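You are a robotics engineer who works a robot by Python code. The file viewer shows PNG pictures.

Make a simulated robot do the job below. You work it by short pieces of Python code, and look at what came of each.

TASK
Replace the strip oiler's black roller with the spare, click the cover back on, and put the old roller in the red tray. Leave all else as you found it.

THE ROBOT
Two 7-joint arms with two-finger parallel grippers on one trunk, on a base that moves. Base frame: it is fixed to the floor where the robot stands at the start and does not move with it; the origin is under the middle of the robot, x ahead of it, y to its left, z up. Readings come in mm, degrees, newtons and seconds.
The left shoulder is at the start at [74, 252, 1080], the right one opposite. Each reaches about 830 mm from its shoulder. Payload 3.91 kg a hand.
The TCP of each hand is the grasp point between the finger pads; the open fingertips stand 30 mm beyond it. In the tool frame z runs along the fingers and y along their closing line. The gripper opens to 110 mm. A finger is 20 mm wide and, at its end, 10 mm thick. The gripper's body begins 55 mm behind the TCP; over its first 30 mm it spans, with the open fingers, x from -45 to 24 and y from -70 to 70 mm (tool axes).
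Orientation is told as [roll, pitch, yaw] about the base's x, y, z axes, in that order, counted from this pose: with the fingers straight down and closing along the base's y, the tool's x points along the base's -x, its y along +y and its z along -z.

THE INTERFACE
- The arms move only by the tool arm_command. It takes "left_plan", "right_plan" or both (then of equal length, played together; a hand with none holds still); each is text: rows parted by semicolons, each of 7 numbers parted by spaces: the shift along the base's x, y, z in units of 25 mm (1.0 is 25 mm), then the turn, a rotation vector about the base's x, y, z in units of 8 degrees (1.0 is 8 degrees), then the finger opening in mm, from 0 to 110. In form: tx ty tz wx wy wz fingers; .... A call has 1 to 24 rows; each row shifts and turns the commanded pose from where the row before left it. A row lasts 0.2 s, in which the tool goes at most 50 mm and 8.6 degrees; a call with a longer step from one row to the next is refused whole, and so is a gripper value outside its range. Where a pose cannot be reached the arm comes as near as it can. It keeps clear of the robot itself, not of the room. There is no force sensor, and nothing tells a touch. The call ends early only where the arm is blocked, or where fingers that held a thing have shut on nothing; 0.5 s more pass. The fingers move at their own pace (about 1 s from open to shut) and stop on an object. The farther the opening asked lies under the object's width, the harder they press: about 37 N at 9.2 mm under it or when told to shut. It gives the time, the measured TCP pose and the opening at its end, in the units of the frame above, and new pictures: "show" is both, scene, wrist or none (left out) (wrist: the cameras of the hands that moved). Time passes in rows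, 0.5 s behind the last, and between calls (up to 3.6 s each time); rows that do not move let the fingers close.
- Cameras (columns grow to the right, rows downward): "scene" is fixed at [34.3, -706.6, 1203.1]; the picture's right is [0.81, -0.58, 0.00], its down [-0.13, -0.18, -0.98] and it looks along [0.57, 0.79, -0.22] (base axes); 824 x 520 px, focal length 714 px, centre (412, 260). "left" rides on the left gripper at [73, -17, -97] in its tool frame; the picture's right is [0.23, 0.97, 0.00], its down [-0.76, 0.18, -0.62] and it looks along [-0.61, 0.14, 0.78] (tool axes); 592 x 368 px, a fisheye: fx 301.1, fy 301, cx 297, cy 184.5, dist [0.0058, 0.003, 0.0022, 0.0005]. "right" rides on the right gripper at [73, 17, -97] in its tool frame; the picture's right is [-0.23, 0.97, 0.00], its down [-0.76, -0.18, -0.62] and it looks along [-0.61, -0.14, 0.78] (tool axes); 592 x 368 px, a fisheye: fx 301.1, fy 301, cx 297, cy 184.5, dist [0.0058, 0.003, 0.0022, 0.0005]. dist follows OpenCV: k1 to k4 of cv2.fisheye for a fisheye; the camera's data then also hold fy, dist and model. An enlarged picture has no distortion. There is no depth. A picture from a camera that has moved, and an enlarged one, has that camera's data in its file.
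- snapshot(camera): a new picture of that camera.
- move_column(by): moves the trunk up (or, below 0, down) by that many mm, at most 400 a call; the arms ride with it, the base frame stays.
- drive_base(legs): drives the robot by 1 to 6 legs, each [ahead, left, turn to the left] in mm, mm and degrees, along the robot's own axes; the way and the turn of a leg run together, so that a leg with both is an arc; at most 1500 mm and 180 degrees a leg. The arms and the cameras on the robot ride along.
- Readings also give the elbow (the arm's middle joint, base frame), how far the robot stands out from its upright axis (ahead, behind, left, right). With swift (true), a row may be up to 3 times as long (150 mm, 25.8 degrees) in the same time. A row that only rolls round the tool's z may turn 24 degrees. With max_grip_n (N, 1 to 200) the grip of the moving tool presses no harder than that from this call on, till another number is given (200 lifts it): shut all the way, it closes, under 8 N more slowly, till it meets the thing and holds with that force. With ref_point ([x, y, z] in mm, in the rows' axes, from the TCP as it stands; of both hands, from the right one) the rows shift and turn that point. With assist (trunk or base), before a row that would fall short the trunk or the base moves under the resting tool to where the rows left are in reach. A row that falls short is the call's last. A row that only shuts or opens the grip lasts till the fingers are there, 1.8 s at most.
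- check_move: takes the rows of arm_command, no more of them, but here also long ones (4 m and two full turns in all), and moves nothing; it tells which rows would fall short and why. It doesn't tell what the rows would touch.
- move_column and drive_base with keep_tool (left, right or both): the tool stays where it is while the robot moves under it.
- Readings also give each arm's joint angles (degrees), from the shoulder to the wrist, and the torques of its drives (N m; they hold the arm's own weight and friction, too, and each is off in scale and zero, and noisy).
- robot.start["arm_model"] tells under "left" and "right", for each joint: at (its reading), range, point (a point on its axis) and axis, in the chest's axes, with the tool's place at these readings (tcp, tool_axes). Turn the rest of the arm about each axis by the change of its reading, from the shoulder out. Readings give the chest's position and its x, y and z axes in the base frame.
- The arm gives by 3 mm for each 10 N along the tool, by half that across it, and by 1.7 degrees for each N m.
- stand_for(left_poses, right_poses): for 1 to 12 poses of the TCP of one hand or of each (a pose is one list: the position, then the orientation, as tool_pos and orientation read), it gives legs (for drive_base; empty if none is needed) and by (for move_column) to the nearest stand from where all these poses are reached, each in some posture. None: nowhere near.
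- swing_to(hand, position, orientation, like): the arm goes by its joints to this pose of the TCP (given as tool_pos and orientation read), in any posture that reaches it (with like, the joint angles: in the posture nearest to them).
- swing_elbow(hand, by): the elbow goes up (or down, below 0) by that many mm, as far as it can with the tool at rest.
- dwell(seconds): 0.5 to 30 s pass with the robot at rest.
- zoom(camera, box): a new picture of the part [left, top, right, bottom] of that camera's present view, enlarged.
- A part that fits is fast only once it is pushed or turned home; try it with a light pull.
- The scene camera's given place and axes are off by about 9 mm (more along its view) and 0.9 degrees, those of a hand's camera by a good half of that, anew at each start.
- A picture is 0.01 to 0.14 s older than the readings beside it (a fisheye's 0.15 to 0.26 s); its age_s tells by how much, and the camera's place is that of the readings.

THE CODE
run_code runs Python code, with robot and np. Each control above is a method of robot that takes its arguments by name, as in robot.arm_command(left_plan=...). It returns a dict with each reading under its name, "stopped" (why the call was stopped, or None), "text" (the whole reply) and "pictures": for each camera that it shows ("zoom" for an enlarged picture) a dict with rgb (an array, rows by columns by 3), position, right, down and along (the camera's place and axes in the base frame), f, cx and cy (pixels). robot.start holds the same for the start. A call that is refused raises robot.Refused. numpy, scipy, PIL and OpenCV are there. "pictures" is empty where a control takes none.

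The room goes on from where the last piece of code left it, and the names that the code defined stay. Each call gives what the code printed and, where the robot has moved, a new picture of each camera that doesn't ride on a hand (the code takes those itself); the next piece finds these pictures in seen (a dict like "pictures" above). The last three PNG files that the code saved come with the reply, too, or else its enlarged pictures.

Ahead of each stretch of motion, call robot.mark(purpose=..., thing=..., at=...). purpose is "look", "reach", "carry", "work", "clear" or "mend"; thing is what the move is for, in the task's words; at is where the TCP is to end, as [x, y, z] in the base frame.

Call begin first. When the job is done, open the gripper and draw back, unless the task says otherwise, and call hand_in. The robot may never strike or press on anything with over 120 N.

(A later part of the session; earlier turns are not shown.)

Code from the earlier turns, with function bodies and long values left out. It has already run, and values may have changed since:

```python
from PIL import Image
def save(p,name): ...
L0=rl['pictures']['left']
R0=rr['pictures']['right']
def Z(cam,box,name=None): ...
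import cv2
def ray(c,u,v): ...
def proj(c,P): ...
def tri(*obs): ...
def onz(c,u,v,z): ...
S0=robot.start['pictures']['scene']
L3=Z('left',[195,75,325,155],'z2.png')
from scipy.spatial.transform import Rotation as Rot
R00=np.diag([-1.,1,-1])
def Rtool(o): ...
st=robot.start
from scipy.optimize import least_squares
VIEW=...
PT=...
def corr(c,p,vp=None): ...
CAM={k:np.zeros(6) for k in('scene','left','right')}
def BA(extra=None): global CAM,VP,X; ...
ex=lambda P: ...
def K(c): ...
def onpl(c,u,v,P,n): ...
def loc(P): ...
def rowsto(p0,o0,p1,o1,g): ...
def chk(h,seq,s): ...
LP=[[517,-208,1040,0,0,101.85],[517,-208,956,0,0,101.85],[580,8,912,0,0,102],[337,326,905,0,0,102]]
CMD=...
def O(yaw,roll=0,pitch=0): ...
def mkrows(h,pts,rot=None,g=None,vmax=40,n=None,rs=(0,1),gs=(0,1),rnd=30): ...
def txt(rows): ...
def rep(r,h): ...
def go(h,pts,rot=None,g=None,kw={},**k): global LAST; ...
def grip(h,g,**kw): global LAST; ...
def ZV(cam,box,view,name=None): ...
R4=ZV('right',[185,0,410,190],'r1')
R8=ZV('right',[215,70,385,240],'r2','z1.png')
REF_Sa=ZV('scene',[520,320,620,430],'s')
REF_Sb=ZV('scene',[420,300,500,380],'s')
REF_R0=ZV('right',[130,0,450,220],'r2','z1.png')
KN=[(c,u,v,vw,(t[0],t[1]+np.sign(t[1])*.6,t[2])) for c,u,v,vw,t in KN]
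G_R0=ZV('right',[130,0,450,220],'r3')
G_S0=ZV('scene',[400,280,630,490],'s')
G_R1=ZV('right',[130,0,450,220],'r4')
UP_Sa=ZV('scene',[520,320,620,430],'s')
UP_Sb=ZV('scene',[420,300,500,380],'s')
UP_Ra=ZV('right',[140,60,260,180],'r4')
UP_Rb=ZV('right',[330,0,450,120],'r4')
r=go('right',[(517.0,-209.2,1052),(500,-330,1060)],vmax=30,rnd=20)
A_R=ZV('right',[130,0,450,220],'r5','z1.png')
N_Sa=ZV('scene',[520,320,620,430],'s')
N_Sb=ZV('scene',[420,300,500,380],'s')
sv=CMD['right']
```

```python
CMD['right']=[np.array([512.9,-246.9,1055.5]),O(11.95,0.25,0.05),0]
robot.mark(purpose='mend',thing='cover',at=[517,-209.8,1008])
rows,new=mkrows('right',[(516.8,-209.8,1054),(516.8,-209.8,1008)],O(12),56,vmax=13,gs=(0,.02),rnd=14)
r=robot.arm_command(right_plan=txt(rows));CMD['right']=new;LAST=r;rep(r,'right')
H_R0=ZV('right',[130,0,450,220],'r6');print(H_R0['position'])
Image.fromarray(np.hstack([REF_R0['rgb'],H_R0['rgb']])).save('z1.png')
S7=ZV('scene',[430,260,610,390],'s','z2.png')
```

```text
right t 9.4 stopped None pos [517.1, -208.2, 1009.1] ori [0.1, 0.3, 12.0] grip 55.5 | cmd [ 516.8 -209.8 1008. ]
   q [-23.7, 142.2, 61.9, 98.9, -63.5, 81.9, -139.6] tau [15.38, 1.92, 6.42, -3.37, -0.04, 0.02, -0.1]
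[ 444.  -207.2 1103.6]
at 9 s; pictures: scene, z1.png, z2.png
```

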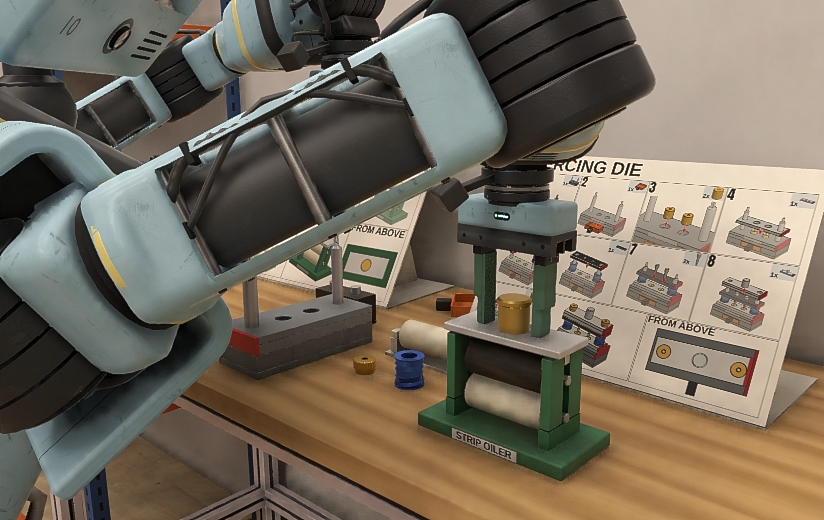

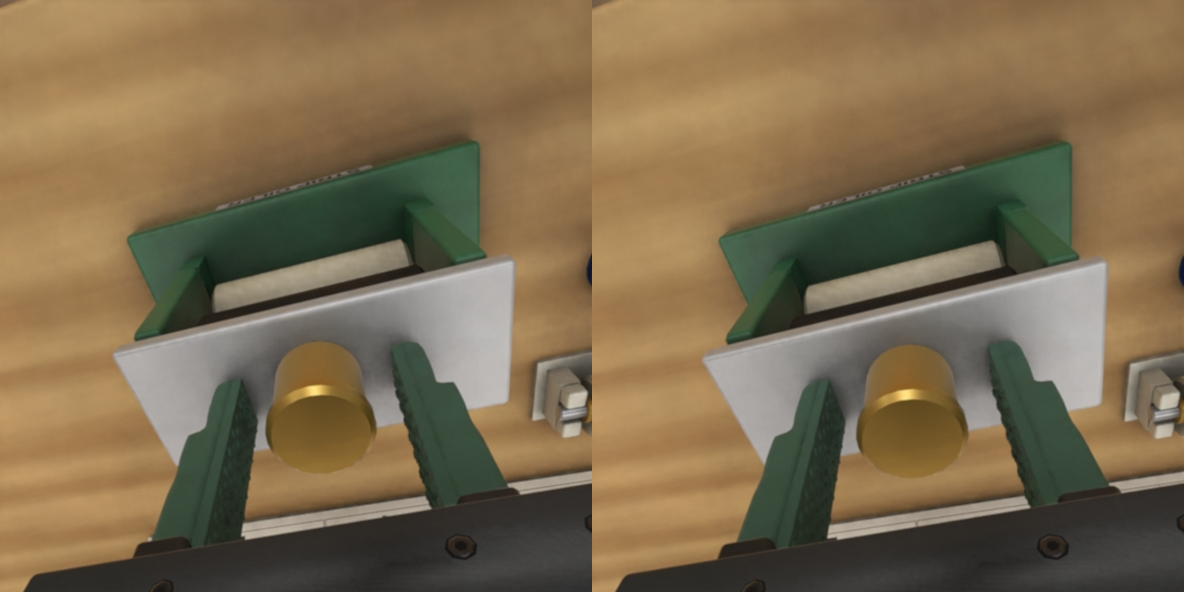

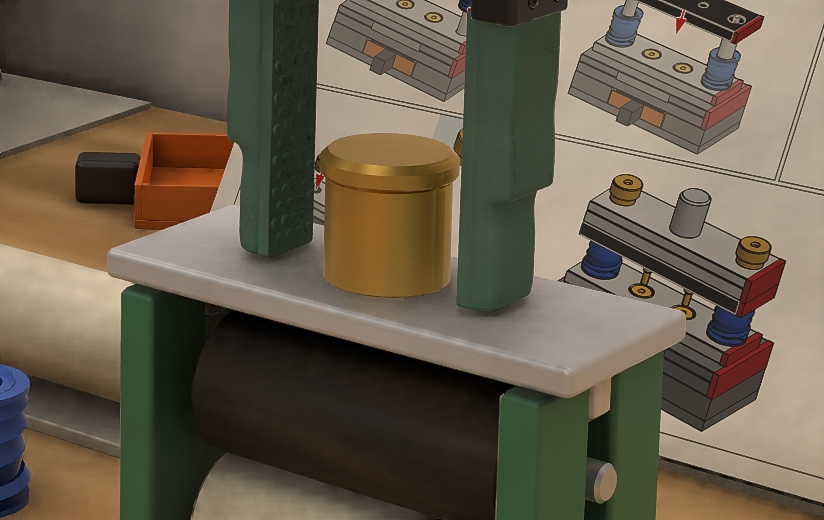

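```python
robot.mark(purpose='mend',thing='cover',at=[516.8,-209.8,1034])
r=grip('right',0)
H_R1=ZV('right',[130,0,450,220],'r7');H_Sa=ZV('scene',[520,320,620,430],'s');H_Sb=ZV('scene',[420,300,500,380],'s')
H_Ra=ZV('right',[140,60,260,180],'r7');H_Rb=ZV('right',[330,0,450,120],'r7')
r=go('right',[(516.8,-209.8,1034)],n=7)
H_R2=ZV('right',[130,0,450,220],'r8');print(H_R2['position'])
H2_Ra=ZV('right',[140,60,260,180],'r8');H2_Rb=ZV('right',[330,0,450,120],'r8')
Image.fromarray(np.hstack([H_R1['rgb'],H_R2['rgb']])).save('z1.png')
H2_S=ZV('scene',[430,260,610,390],'s','z2.png')
```

```text
right t 9.9 stopped None pos [517.3, -210.5, 1008.3] ori [0.2, 0.3, 12.0] grip 34.5 | cmd [ 516.8 -209.8 1008. ]
   q [-23.7, 142.1, 61.9, 98.9, -63.5, 81.9, -139.7] tau [15.17, 3.12, 6.63, -3.17, 0.03, 0.09, -0.04]
right t 11.8 stopped None pos [519.1, -210.1, 1034.7] ori [0.1, 0.3, 12.1] grip 34.4 | cmd [ 516.8 -209.8 1034. ]
   q [-22.5, 142.5, 64.2, 96.8, -62.0, 85.6, -140.4] tau [16.55, 2.24, 7.49, -3.34, 0.06, 0.08, -0.08]
[ 444.4 -206.8 1131.1]
at 12 s; pictures: scene, z1.png, z2.png
```

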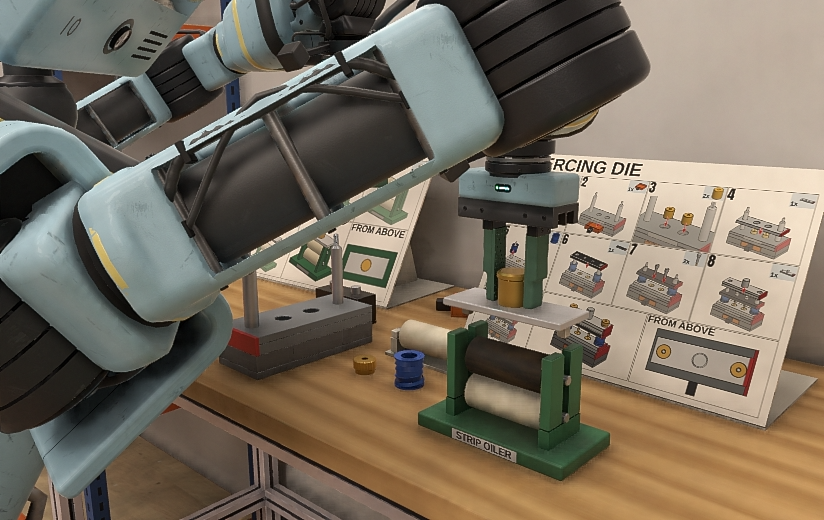

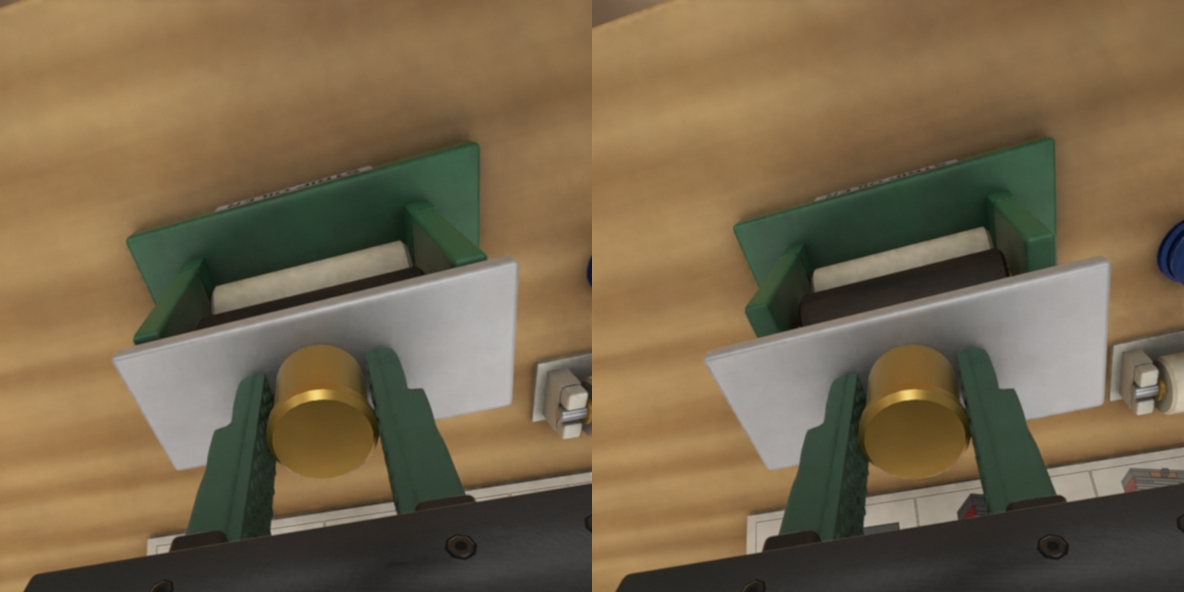

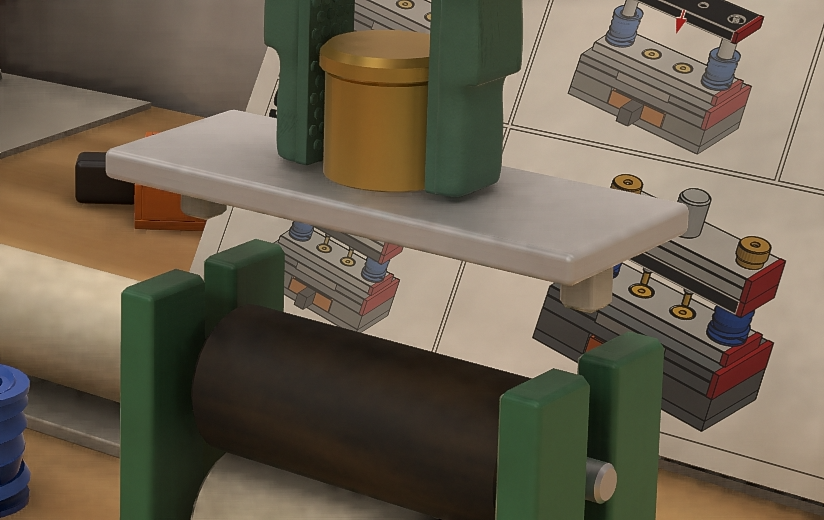

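```python
H2_Sa=ZV('scene',[520,290,620,400],'s');H2_Sb=ZV('scene',[420,280,500,360],'s')
robot.mark(purpose='carry',thing='cover',at=[560,-480,1038])
r=go('right',[(500,-325,1038)],vmax=18)
assert r['stopped'] is None and r['right_grip_width']>30
r=robot.drive_base(legs=[[60,-155,0]]);LAST=r;print(r['text'])
print({k:v for k,v in r['pictures']['scene'].items() if k!='rgb'})
A_R=ZV('right',[130,0,450,220],None,'z1.png')
L5=ZV('left',None,'l1','z2.png');print(A_R['position'],L5['position'])
```

```text
right t 14.1 stopped None pos [501.5, -324.7, 1036.7] ori [0.1, 0.3, 12.1] grip 34.4 | cmd [ 500. -325. 1038.]
   q [-17.4, 127.0, 59.1, 99.8, -65.9, 90.2, -151.8] tau [14.68, 6.61, 7.71, -3.56, 0.11, 0.13, -0.06]
time_s: 16.4
left_tool_pos: [537.1, -118.7, 1137.6]
left_orientation: [-0.1, -0.1, 0.3]
left_grip_width: 110.0
left_joint angles: [148.8, 14.5, -84.2, 82.7, -64.3, 105.1, -106.9]
left_joint torques: [17.36, 0.02, 8.24, -2.89, -0.26, -0.15, -0.01]
left_elbow: [424.3, 151.6, 1235.9]
right_tool_pos: [563.5, -477.0, 1036.4]
right_orientation: [0.1, 0.3, 12.2]
right_grip_width: 34.4
right_joint angles: [-17.4, 127.0, 59.1, 99.8, -65.9, 90.2, -151.8]
right_joint torques: [14.36, 6.16, 7.79, -3.48, 0.1, 0.05, -0.14]
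right_elbow: [308.4, -654.6, 1214.3]
trunk travel left (down, up): [-343.0, 171.0]
robot x, y, heading: [62.6, -154.9, 0.1]
stands out: [555.0, 308.0, 372.0, 581.0]
chest position: [116.9, -152.3, 1090.5]
chest axes: [[0.8557, 0.0023, -0.5175], [-0.0024, 1.0, 0.0005], [0.5175, 0.0008, 0.8557]]
{'position': array([  34.3, -706.6, 1203.1]), 'right': array([ 0.8114, -0.5845,  0.    ]), 'down': array([-0.1272, -0.1766, -0.976 ]), 'along': array([ 0.5705,  0.7919, -0.2177]), 'f': 714.3, 'cx': 412.0, 'cy': 260.0, 'age_s': 0.023}
[ 488.4 -476.2 1132.5] [ 463.8 -136.  1234.8]
at 16 s; pictures: scene, z1.png, z2.png
```

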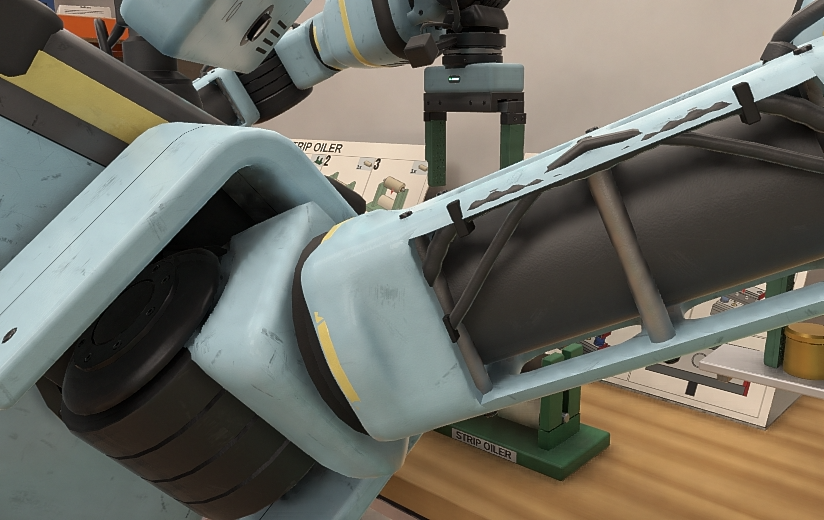

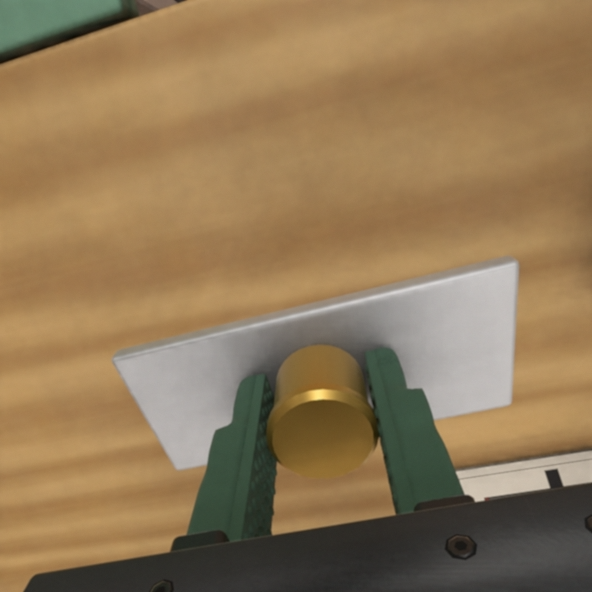

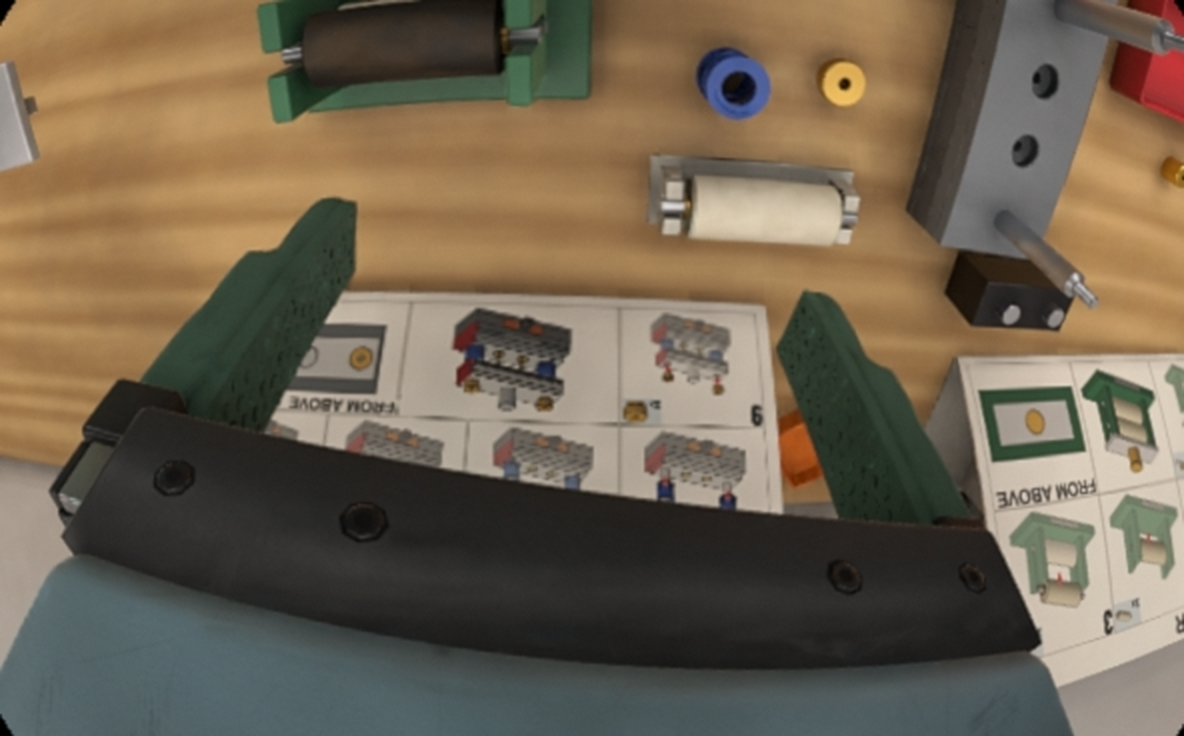

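```python
CMD['left']=[np.array([536.9,-118.9,1138.1]),O(0.15),110.]
CMD['right']=[np.array([561.8,-477.2,1038]),O(12.12),0]
L6=ZV('left',[315,15,440,135],'l1');L7=ZV('left',[120,0,305,70],'l1')
def draw(c,pts,col=(255,0,0)):
    im=c['rgb'].copy();k=K(c)
    for P in pts:
        u,v=proj(k,P);cv2.drawMarker(im,(int(round(u)),int(round(v))),col,cv2.MARKER_CROSS,9,1)
    return im
Image.fromarray(np.hstack([draw(L6,X.values()),draw(L7,X.values())])).save('z1.png')
chk('left',[(517,-209,1040,102),(517,-209,956,102),(517,-209,1020,102),(425,-55,1000,102),(425,-55,898,102),(425,-55,990,102),(582,8,990,102),(582,8,911,102),(582,8,1020,102),(517,-209,1020,102),(425,-55,1020,102),(425,-55,898,102),(425,-55,1085,102),(337,326,1085,102),(337,326,902,102)],LAST)
```

```text
left hand would fall short: row 14, 15 (row 14: joint 1, 6 at its end (1 is at the shoulder); short by 105.0 mm and 0.0 degrees; another posture of the arm reaches the last pose; with assist the robot looks for a place from which the rows are in reach)
at 16 s; pictures: scene, z1.png
```

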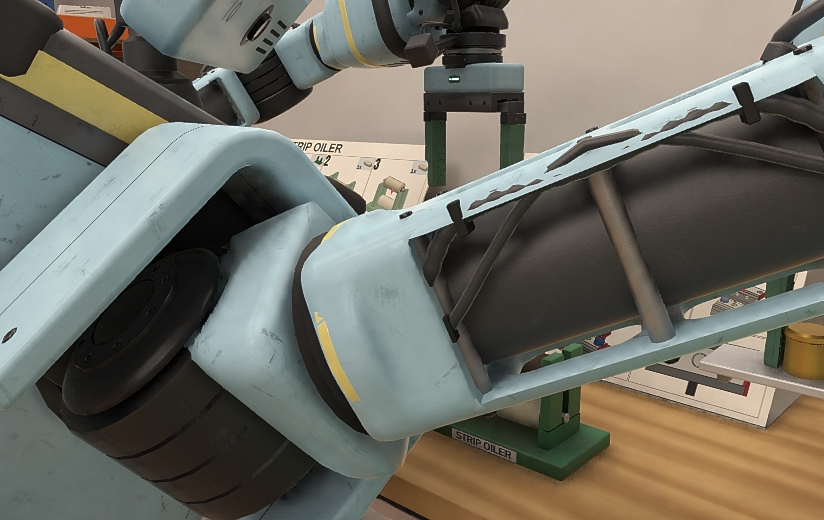

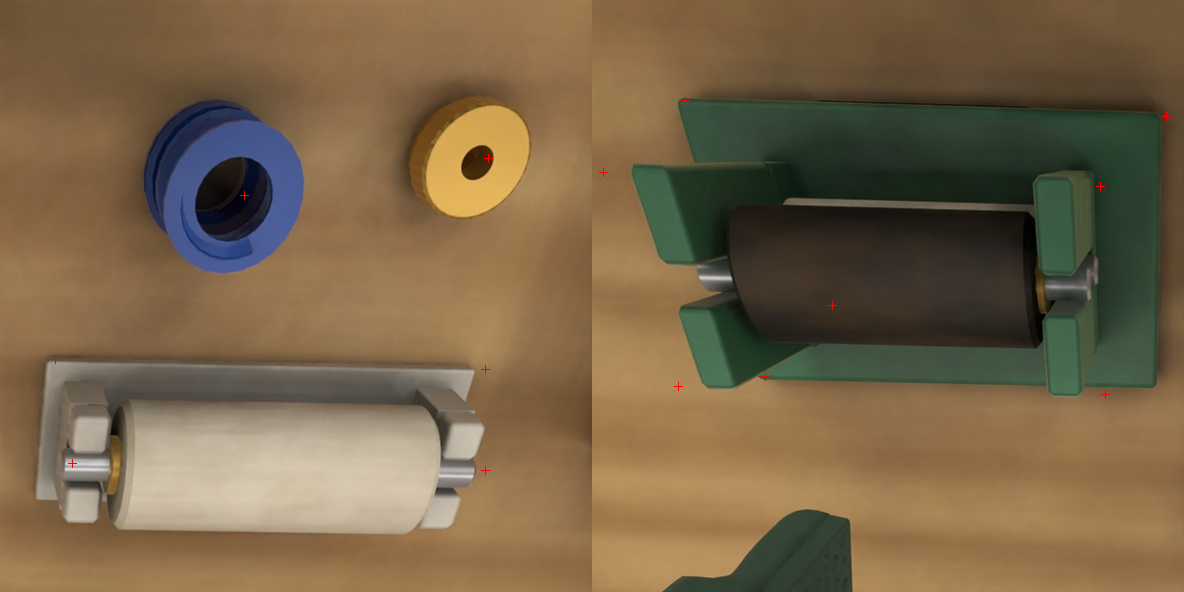

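```python
robot.mark(purpose='reach',thing='black roller',at=[517,-211,956])
r=go('left',[(519,-205,1050),(517.5,-211.5,1012)],O(102),66)
L8=ZV('left',None,'l2','z1.png')
L9=ZV('left',[210,0,390,180],'l2','z2.png');print(L9['position'])
```

```text
left t 19.8 stopped None pos [518.8, -211.9, 1011.5] ori [0.2, -0.1, 102.0] grip 65.8 | cmd [ 517.5 -211.5 1012. ]
   q [149.2, 2.1, -102.7, 86.0, -60.8, 81.8, 0.5] tau [17.48, 2.84, 8.65, -3.39, -0.29, -0.29, -0.03]
[ 549.4 -279.2 1107.4]
at 20 s; pictures: scene, z1.png, z2.png
```

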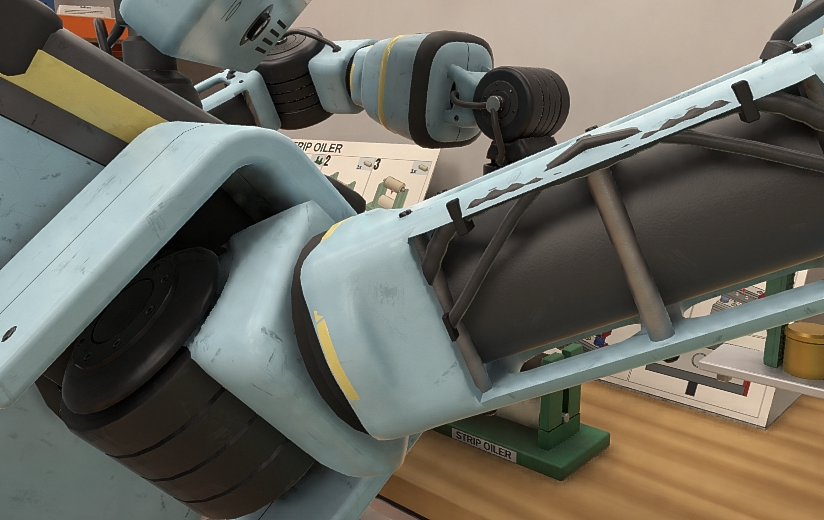

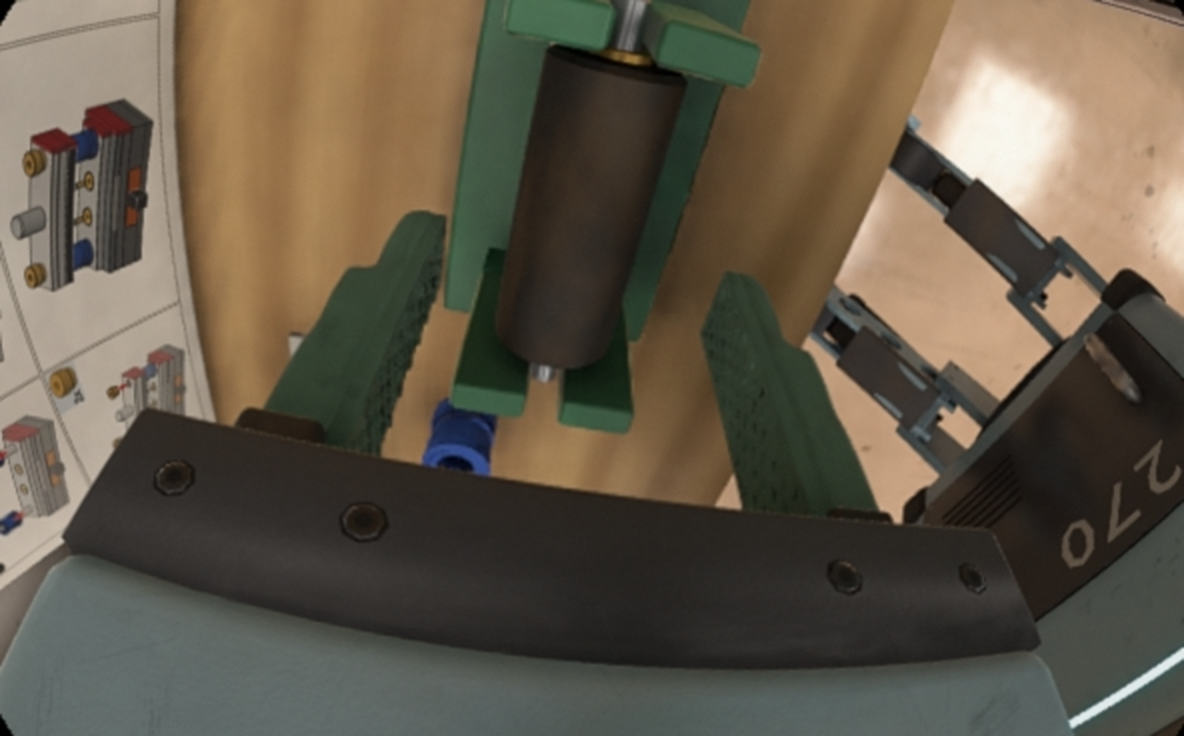

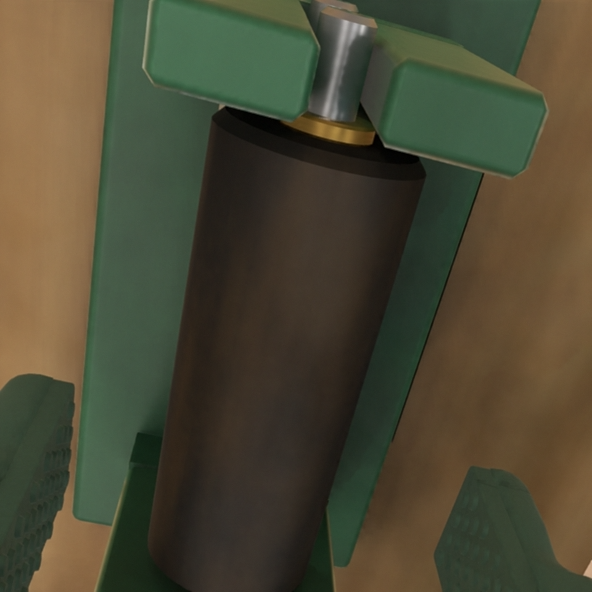

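```python
L10=ZV('left',[205,130,325,245],'l2');L11=ZV('left',[245,0,390,50],'l2')
Image.fromarray(np.hstack([L10['rgb'],L11['rgb']])).save('z1.png')
Image.fromarray(np.hstack([H2_Sb['rgb'][:,250:720],H2_Sa['rgb'][:,150:620]])).save('z2.png')
RR=ZV('right',None,'r9','z3.png')
```

```text
at 20 s; pictures: z1.png, z2.png, z3.png
```

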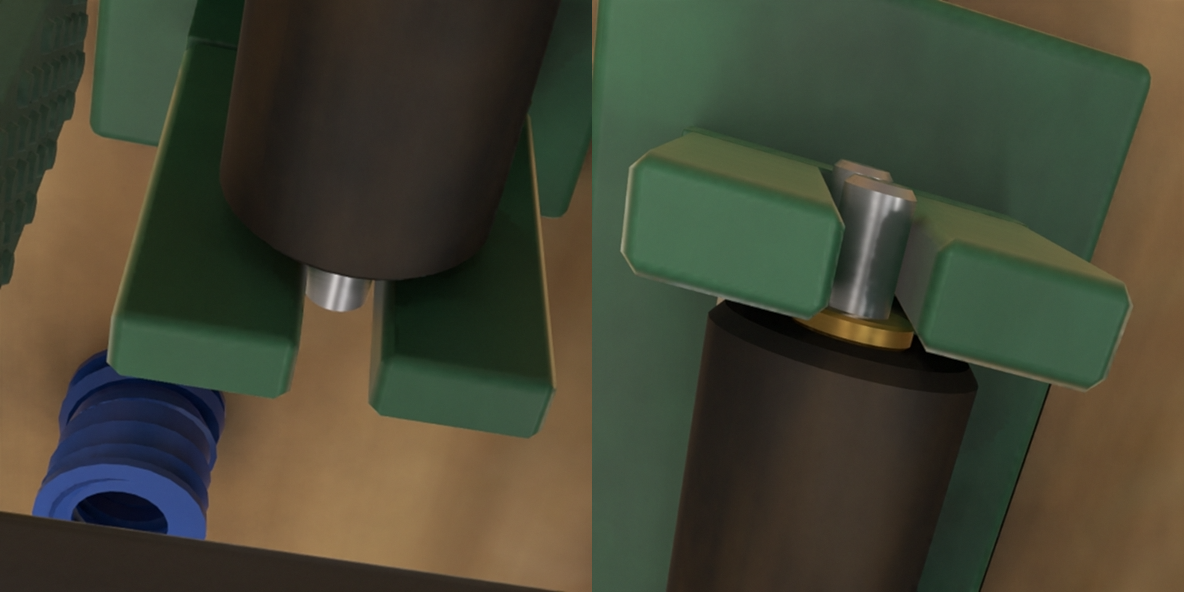

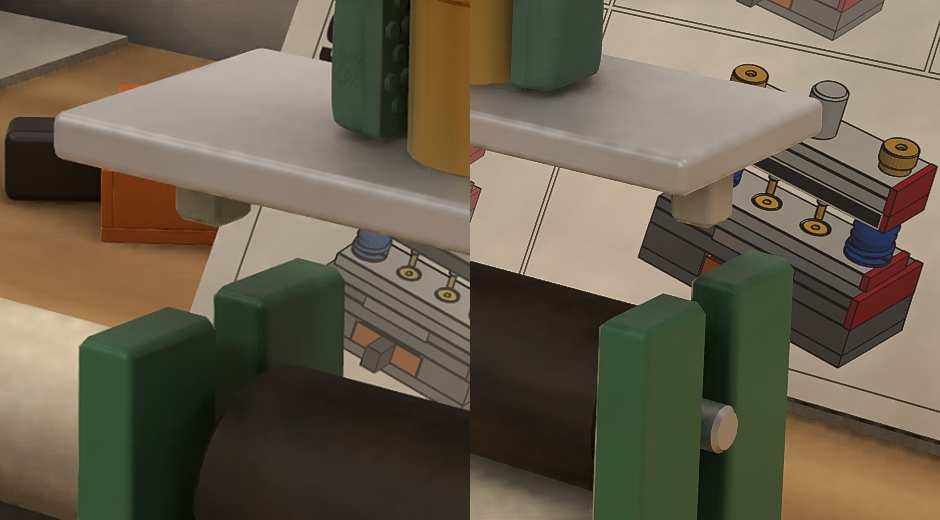

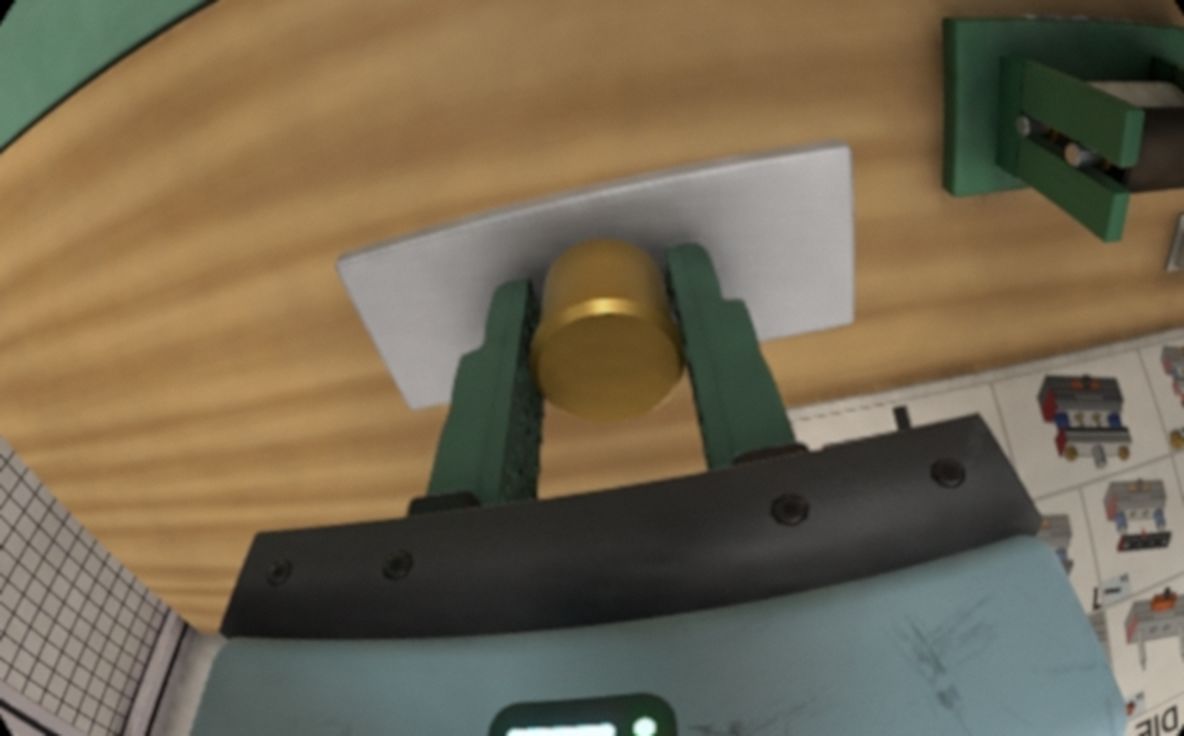

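```python
PT['pNL']=[(H2_Sb,396,330),(L7,464,225),(L10,463,405)];PT['pFL']=[(H2_Sb,529,281),(L7,472,355),(L10,199,363)]
PT['pNR']=[(H2_Sa,332,314),(L7,71,213),(L11,433,315)];PT['pFR']=[(H2_Sa,423,270),(L7,115,346),(L11,139,238)]
PT['bNR']+=[(L11,559,67),(L7,86,100)];PT['bNL']+=[(L10,566,217),(L7,569,114)];PT['bFL']=[(L10,90,134),(L7,565,386)]
for n,u,v in(('nut',477,162),('blue',234,199),('crNL',474,370),('crNR',47,361),('axL',475,473),('axR',65,465)): PT[n].append((L6,u,v))
KN+=[(L9,75,384,'l2',(10,-33.5,30)),(L9,470,466,'l2',(10,33.5,30)),(L9,434,557,'l2',(-10,33.5,30))]
NOM={'left':np.array([73,-17,-97.]),'right':np.array([73,17,-97.])}
def orth(M): u,s,vt=np.linalg.svd(M);return u@vt
def Mof(c): return orth(np.array([c['right'],c['down'],c['along']]).T)
MN={'left':Rtool(st['left_orientation']).T@Mof(L0),'right':Rtool(st['right_orientation']).T@Mof(R0)}
print(MN['left'].round(4),MN['right'].round(4))
Fy=np.diag([1,-1,1.]);Fx=np.diag([-1,1,1.])
MN['left']=orth(MN['left']+Fy@MN['right']@Fx);MN['right']=Fy@MN['left']@Fx
def toolof(c):
    Rm=Mof(c)@MN[c['cam']].T;return np.array(c['position'])-Rm@NOM[c['cam']],Rm
for c in(L0,R0,R4,R8,L6,L9):
    T,Rm=toolof(c);print(c['view'],T.round(1),Rot.from_matrix(Rm@R00).as_euler('xyz',degrees=True).round(2),VIEW[c['view']][0],Rot.from_matrix(VIEW[c['view']][1]@R00).as_euler('xyz',degrees=True).round(2))
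def cdir(c,u,v): return Mof(c).T@ray(c,u,v)[1]
def rv(w): return cv2.Rodrigues(np.radians(np.array(w,float)))[0]
POST={'l1','l2'}
def BA2(extra=None,quiet=False):
    global CAM,X,POSE,FR
    names=list(PT);obs=[(c,cdir(c,u,v),n) for n in names for c,u,v in PT[n]];kn=[(c,cdir(c,u,v),vw,np.array(tp,float)) for c,u,v,vw,tp in KN]
    pri={}
    for o in obs+kn:
        c=o[0]
        if c['cam']!='scene':
            T,Rm=toolof(c);pri[c['view']]=((T+VIEW[c['view']][0])/2,orth(Rm+VIEW[c['view']][1]))
    vs=list(pri);MS=Mof(S0)
    x0=np.concatenate([CAM[k] for k in CAM]+[np.zeros(3)]+[np.zeros(6) for v in vs]+[X[n] if n in X else tri(*PT[n])[0] for n in names])
    def un(x):
        C={k:x[6*i:6*i+6] for i,k in enumerate(CAM)};F=x[18:21];W={v:x[21+6*i:27+6*i] for i,v in enumerate(vs)};o=21+6*len(vs);PO={}
        for v in vs:
            T=pri[v][0]+W[v][:3];Rm=rv(W[v][3:])@pri[v][1]
            if v in POST: Q=rv([0,0,F[2]]);c0=np.array([517,-209,0]);T=Q@(T-c0)+c0+[F[0],F[1],0];Rm=Q@Rm
            PO[v]=(T,Rm)
        return C,F,W,PO,{n:x[o+3*i:o+3*i+3] for i,n in enumerate(names)}
    def f(x,det=False):
        C,F,W,PO,P=un(x);cp={'s':(S0['position']+MS@C['scene'][:3],MS@rv(C['scene'][3:]))}
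        for v in vs:
            h='left' if v[0]=='l' else 'right';T,Rm=PO[v];cp[v]=(T+Rm@(NOM[h]+MN[h]@C[h][:3]),Rm@MN[h]@rv(C[h][3:]))
        A=[P[n]-cp[c['view']][0] for c,d,n in obs]+[PO[vw][0]+PO[vw][1]@tp-cp[c['view']][0] for c,d,vw,tp in kn]
        D=[cp[o[0]['view']][1]@o[1] for o in obs+kn];E=np.cross(A,D)
        if det: return np.linalg.norm(E,axis=1)
        r=[E.ravel()/.4,C['scene']/[5,5,10,.55,.55,.55],C['left']/[3,3,7,.3,.3,.3],C['right']/[3,3,7,.3,.3,.3],F/[3,3,.3]]+[W[v]/[.7,.7,.7,.06,.06,.06] for v in vs]
        if extra: r.append(extra(P))
        return np.concatenate(r)
    s=least_squares(f,x0,loss='soft_l1',f_scale=2);CAM,FR,W,POSE,X=un(s.x);E=f(s.x,True).round(1)
    for k in CAM: print(k,CAM[k].round(2))
    print('frame',FR.round(2))
    for v in vs: print(v,W[v].round(2),POSE[v][0].round(1),Rot.from_matrix(POSE[v][1]@R00).as_euler('xyz',degrees=True).round(2))
    if not quiet:
        print(E[len(obs):])
        for n in names: print(n,X[n].round(1),[float(E[i]) for i,o in enumerate(obs) if o[2]==n])
ex2=lambda P:ex(P)+[(P['pNR'][2]-P[k][2])/.2 for k in('pNL','pFL','pFR')]+[(P['bNR'][2]-P['bFL'][2])/.4]
BA2(ex2)
def Kp(c,T,Rm):
    h=c['cam'];d=dict(c);d['position']=T+Rm@(NOM[h]+MN[h]@CAM[h][:3]);d['right'],d['down'],d['along']=(Rm@MN[h]@rv(CAM[h][3:])).T;return d
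def K(c):
    if c['cam']=='scene': return corr(c,CAM['scene'])
    return Kp(c,*(POSE[c['view']] if c['view'] in POSE else toolof(c)))
OC=sum(X[k] for k in('pNL','pFL','pNR','pFR'))/4;d=X['pNL']+X['pFL']-X['pNR']-X['pFR'];print(OC,np.linalg.norm(d)/2,np.degrees(np.arctan2(-d[0],d[1])))
```

```text
[[ 0.2261 -0.7627 -0.6059]
 [ 0.9741  0.1756  0.1425]
 [-0.0023 -0.6224  0.7827]] [[-0.2253 -0.7626 -0.6064]
 [ 0.9743 -0.1749 -0.142 ]
 [ 0.0022 -0.6228  0.7824]]
l0 [ 475.8   33.5 1138.2] [-0.1  -0.09  0.22] [ 475.7   33.4 1138.3] [-0.1 -0.1  0.2]
r0 [ 339.4 -325.1 1173. ] [-0.   -0.01 -0.08] [ 338.9 -325.5 1173.4] [ 0.   0.  -0.1]
r1 [ 519.5 -207.6 1058. ] [-0.04 -0.15 11.84] [ 518.2 -209.2 1058.9] [-0.2 -0.2 11.9]
r2 [ 517.4 -210.1 1006.1] [ 0.1   0.17 11.79] [ 517.9 -210.3 1007.9] [ 0.1  0.3 11.9]
l1 [ 536.8 -119.  1137.8] [-0.19 -0.08  0.28] [ 537.1 -118.7 1137.6] [-0.1 -0.1  0.3]
l2 [ 517.3 -211.1 1010.7] [ 1.0000e-01 -1.8000e-01  1.0209e+02] [ 518.8 -211.9 1011.5] [ 2.00e-01 -1.00e-01  1.02e+02]
scene [-1.2  -2.11 -4.48 -0.23  0.02  0.33]
left [2.13 1.75 2.87 0.06 0.21 0.34]
right [ -3.7   -1.5  -12.93  -0.3    0.3    0.55]
frame [-0.86  1.47  0.04]
l0 [ 0.24 -0.89 -1.06  0.01  0.01 -0.  ] [ 476.    32.6 1137.2] [-0.09 -0.08  0.21]
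r0 [ 0.28  0.44  0.09 -0.02  0.01  0.06] [ 339.4 -324.9 1173.3] [-0.02  0.   -0.03]
r1 [-0.8  -0.39  0.13 -0.01 -0.04 -0.04] [ 518.  -208.8 1058.6] [-0.13 -0.21 11.83]
r2 [ 0.26  0.7   0.94  0.03  0.02 -0.  ] [ 517.9 -209.5 1007.9] [ 0.14  0.24 11.84]
l2 [-0.09 -0.16  0.13  0.01 -0.01 -0.06] [ 517.1 -210.2 1011.2] [  0.14  -0.14 102.03]
l1 [ 0.05  0.24 -0.34  0.01  0.01  0.06] [ 536.1 -117.1 1137.4] [-0.13 -0.08  0.39]
[0.5 0.4 0.4 0.5 0.2 0.5 0.3 0.5 0.3 0.2 0.5 0.2 0.2 0.5 0.5 0.2 0.4 0.3
 0.7 0.2 0.5 0.7 0.8 0.5 0.3 0.3 0.5 0.2]
cNR [ 504.8 -282.3  975. ] [0.3, 0.3, 1.2, 0.3, 0.3]
cNL [ 476.3 -147.6  974.9] [0.5, 1.1, 0.0, 0.7]
cFL [ 529.6 -136.1  974.9] [0.5, 0.5, 0.1, 0.4]
cFR [ 558.5 -271.3  975.2] [0.2, 0.6, 0.3]
knob [ 516.  -209.9 1009.6] [0.4, 0.4, 0.4, 0.4, 0.5, 0.3]
bNR [ 490.2 -305.9  875.1] [1.1, 0.2, 0.0, 0.2, 0.4, 0.1]
bNL [ 453.5 -132.8  875.3] [0.2, 0.7, 0.7, 0.4, 1.1, 0.5]
bFR [ 580.8 -286.6  875.3] [0.4, 0.2]
nut [490.2  33.3 878.3] [0.2, 0.1, 0.2, 0.0, 0.3]
blue [511.7 -35.3 898.1] [0.1, 0.3, 0.2, 0.4, 0.3]
crNL [545.9  70.1 864.8] [0.3, 0.4, 0.1, 0.2, 0.4]
crNR [574.9 -65.8 863.9] [0.2, 0.4, 0.8, 0.2]
axL [568.4  71.  893.7] [0.1, 0.1, 0.3, 0.3]
axR [595.6 -56.3 893.7] [0.1, 0.2, 0.3]
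pNL [ 487.8 -156.7  967.1] [0.1, 0.2, 0.1]
pFL [ 522.3 -149.3  967. ] [0.2, 0.2, 0.2]
pNR [ 511.8 -269.5  967. ] [0.2, 0.3, 0.3]
pFR [ 546.1 -262.2  967. ] [0.2, 0.2, 0.2]
bFL [ 544.5 -112.8  875. ] [0.1, 0.1]
[ 517.00231334 -209.44681598  967.04601293] 115.35916746790161 11.977840113104795
at 20 s; pictures: none, as the robot has not moved
```

```python
C0=np.array([517.0,-209.45,0]);a=np.radians(12);U=np.array([np.cos(a),np.sin(a),0]);V=np.array([-np.sin(a),np.cos(a),0])
def rect(k,z,ur,vr,s=8,C=None,grid=True):
    C=C0 if C is None else np.array([C[0],C[1],0])
    vv,uu=np.meshgrid(np.arange(vr[0],vr[1],1/s),np.arange(ur[0],ur[1],1/s))
    P=C+uu[...,None]*U+vv[...,None]*V+[0,0,z]-k['position']
    x,y,w=P@k['right'],P@k['down'],P@k['along']
    im=cv2.remap(k['rgb'],(k['cx']+k['f']*x/w-.5).astype('f4'),(k['cy']+k['f']*y/w-.5).astype('f4'),cv2.INTER_CUBIC)
    if grid:
        for u in range(int(np.ceil(ur[0]/5)*5),ur[1],5):
            for v in range(int(np.ceil(vr[0]/5)*5),vr[1],5):
                cv2.circle(im,(int((v-vr[0])*s),int((u-ur[0])*s)),1,(255,0,0) if u==0 or v%50==0 else (0,255,255),-1)
    return im
ims=[rect(K(L7),939,(-25,25),(-75,75)),np.hstack([rect(K(L11),939,(-25,25),(-75,0)),rect(K(L10),939,(-25,25),(0,75))]),rect(K(L3),893.7,(-25,25),(-75,75),C=(X['axL']+X['axR'])/2)]
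Image.fromarray(np.vstack(ims)).save('z1.png')
ims=[rect(K(L7),967,(-35,35),(-75,75)),np.hstack([rect(K(L11),967,(-35,35),(-75,0)),rect(K(L10),967,(-35,35),(0,75))])]
Image.fromarray(np.vstack(ims)).save('z2.png')
```

```text
at 20 s; pictures: z1.png, z2.png
```

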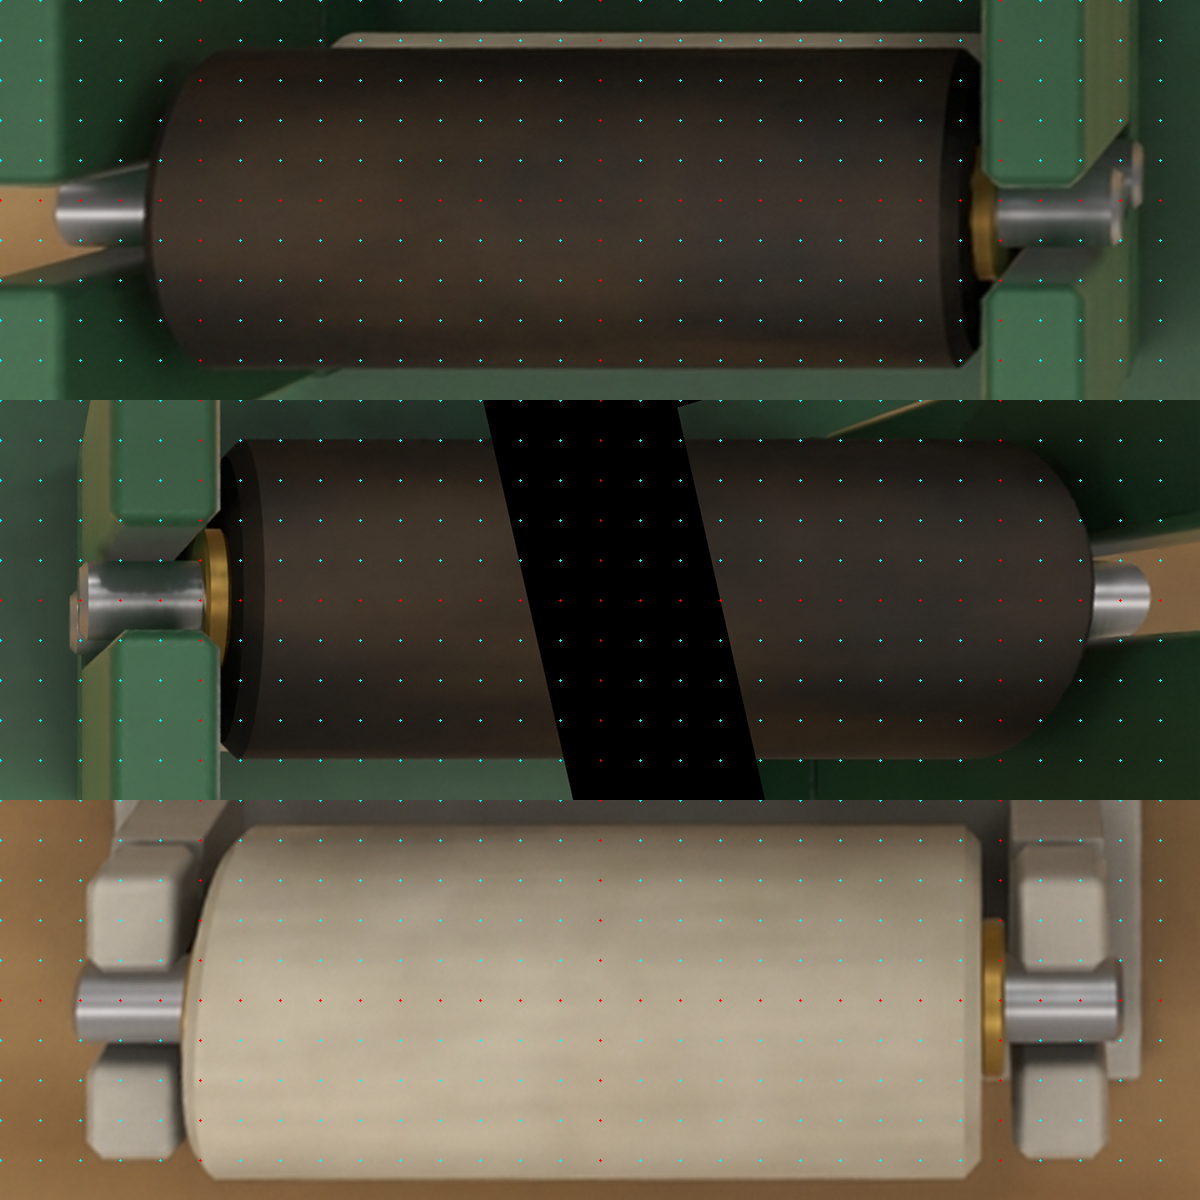

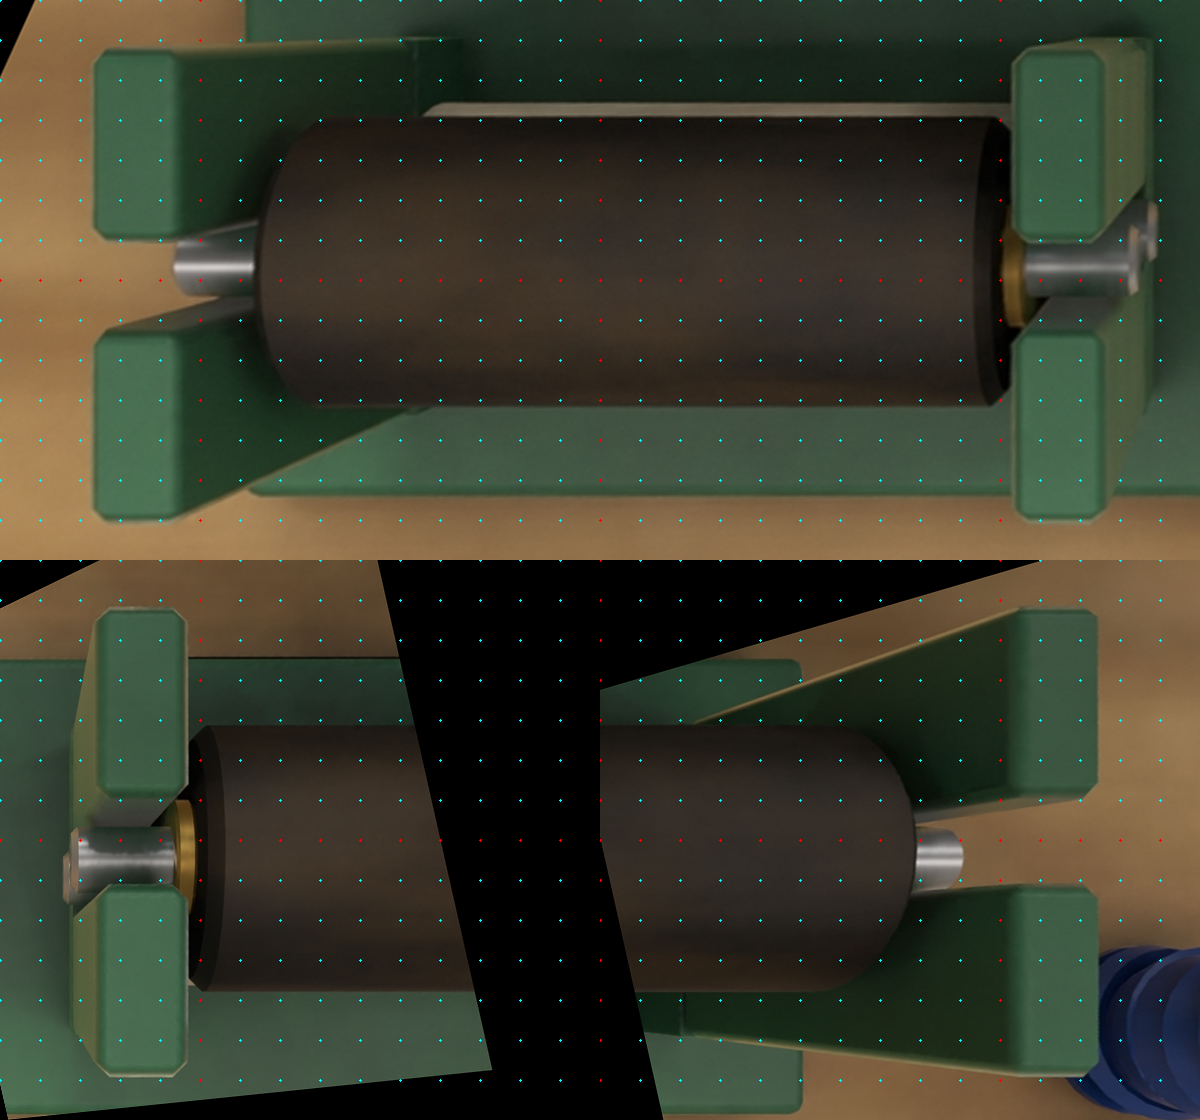

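```python
robot.mark(purpose='reach',thing='black roller',at=[517.4,-210.7,956])
r=go('left',[(517.4,-210.7,956)],None,54,vmax=18)
L12=ZV('left',None,'l3','z1.png')
L13=ZV('left',[190,40,410,250],'l3','z2.png');print(toolof(L13)[0])
```

```text
left t 21.4 stopped None pos [519.3, -211.7, 955.7] ori [0.2, -0.2, 102.0] grip 54.8 | cmd [ 517.4 -210.7  956. ]
   q [145.6, 1.7, -107.1, 89.1, -64.3, 75.7, 2.2] tau [17.75, 2.38, 9.04, -3.49, -0.31, -0.24, -0.05]
[ 518.65424796 -210.23932604  955.42002347]
at 21 s; pictures: scene, z1.png, z2.png
```

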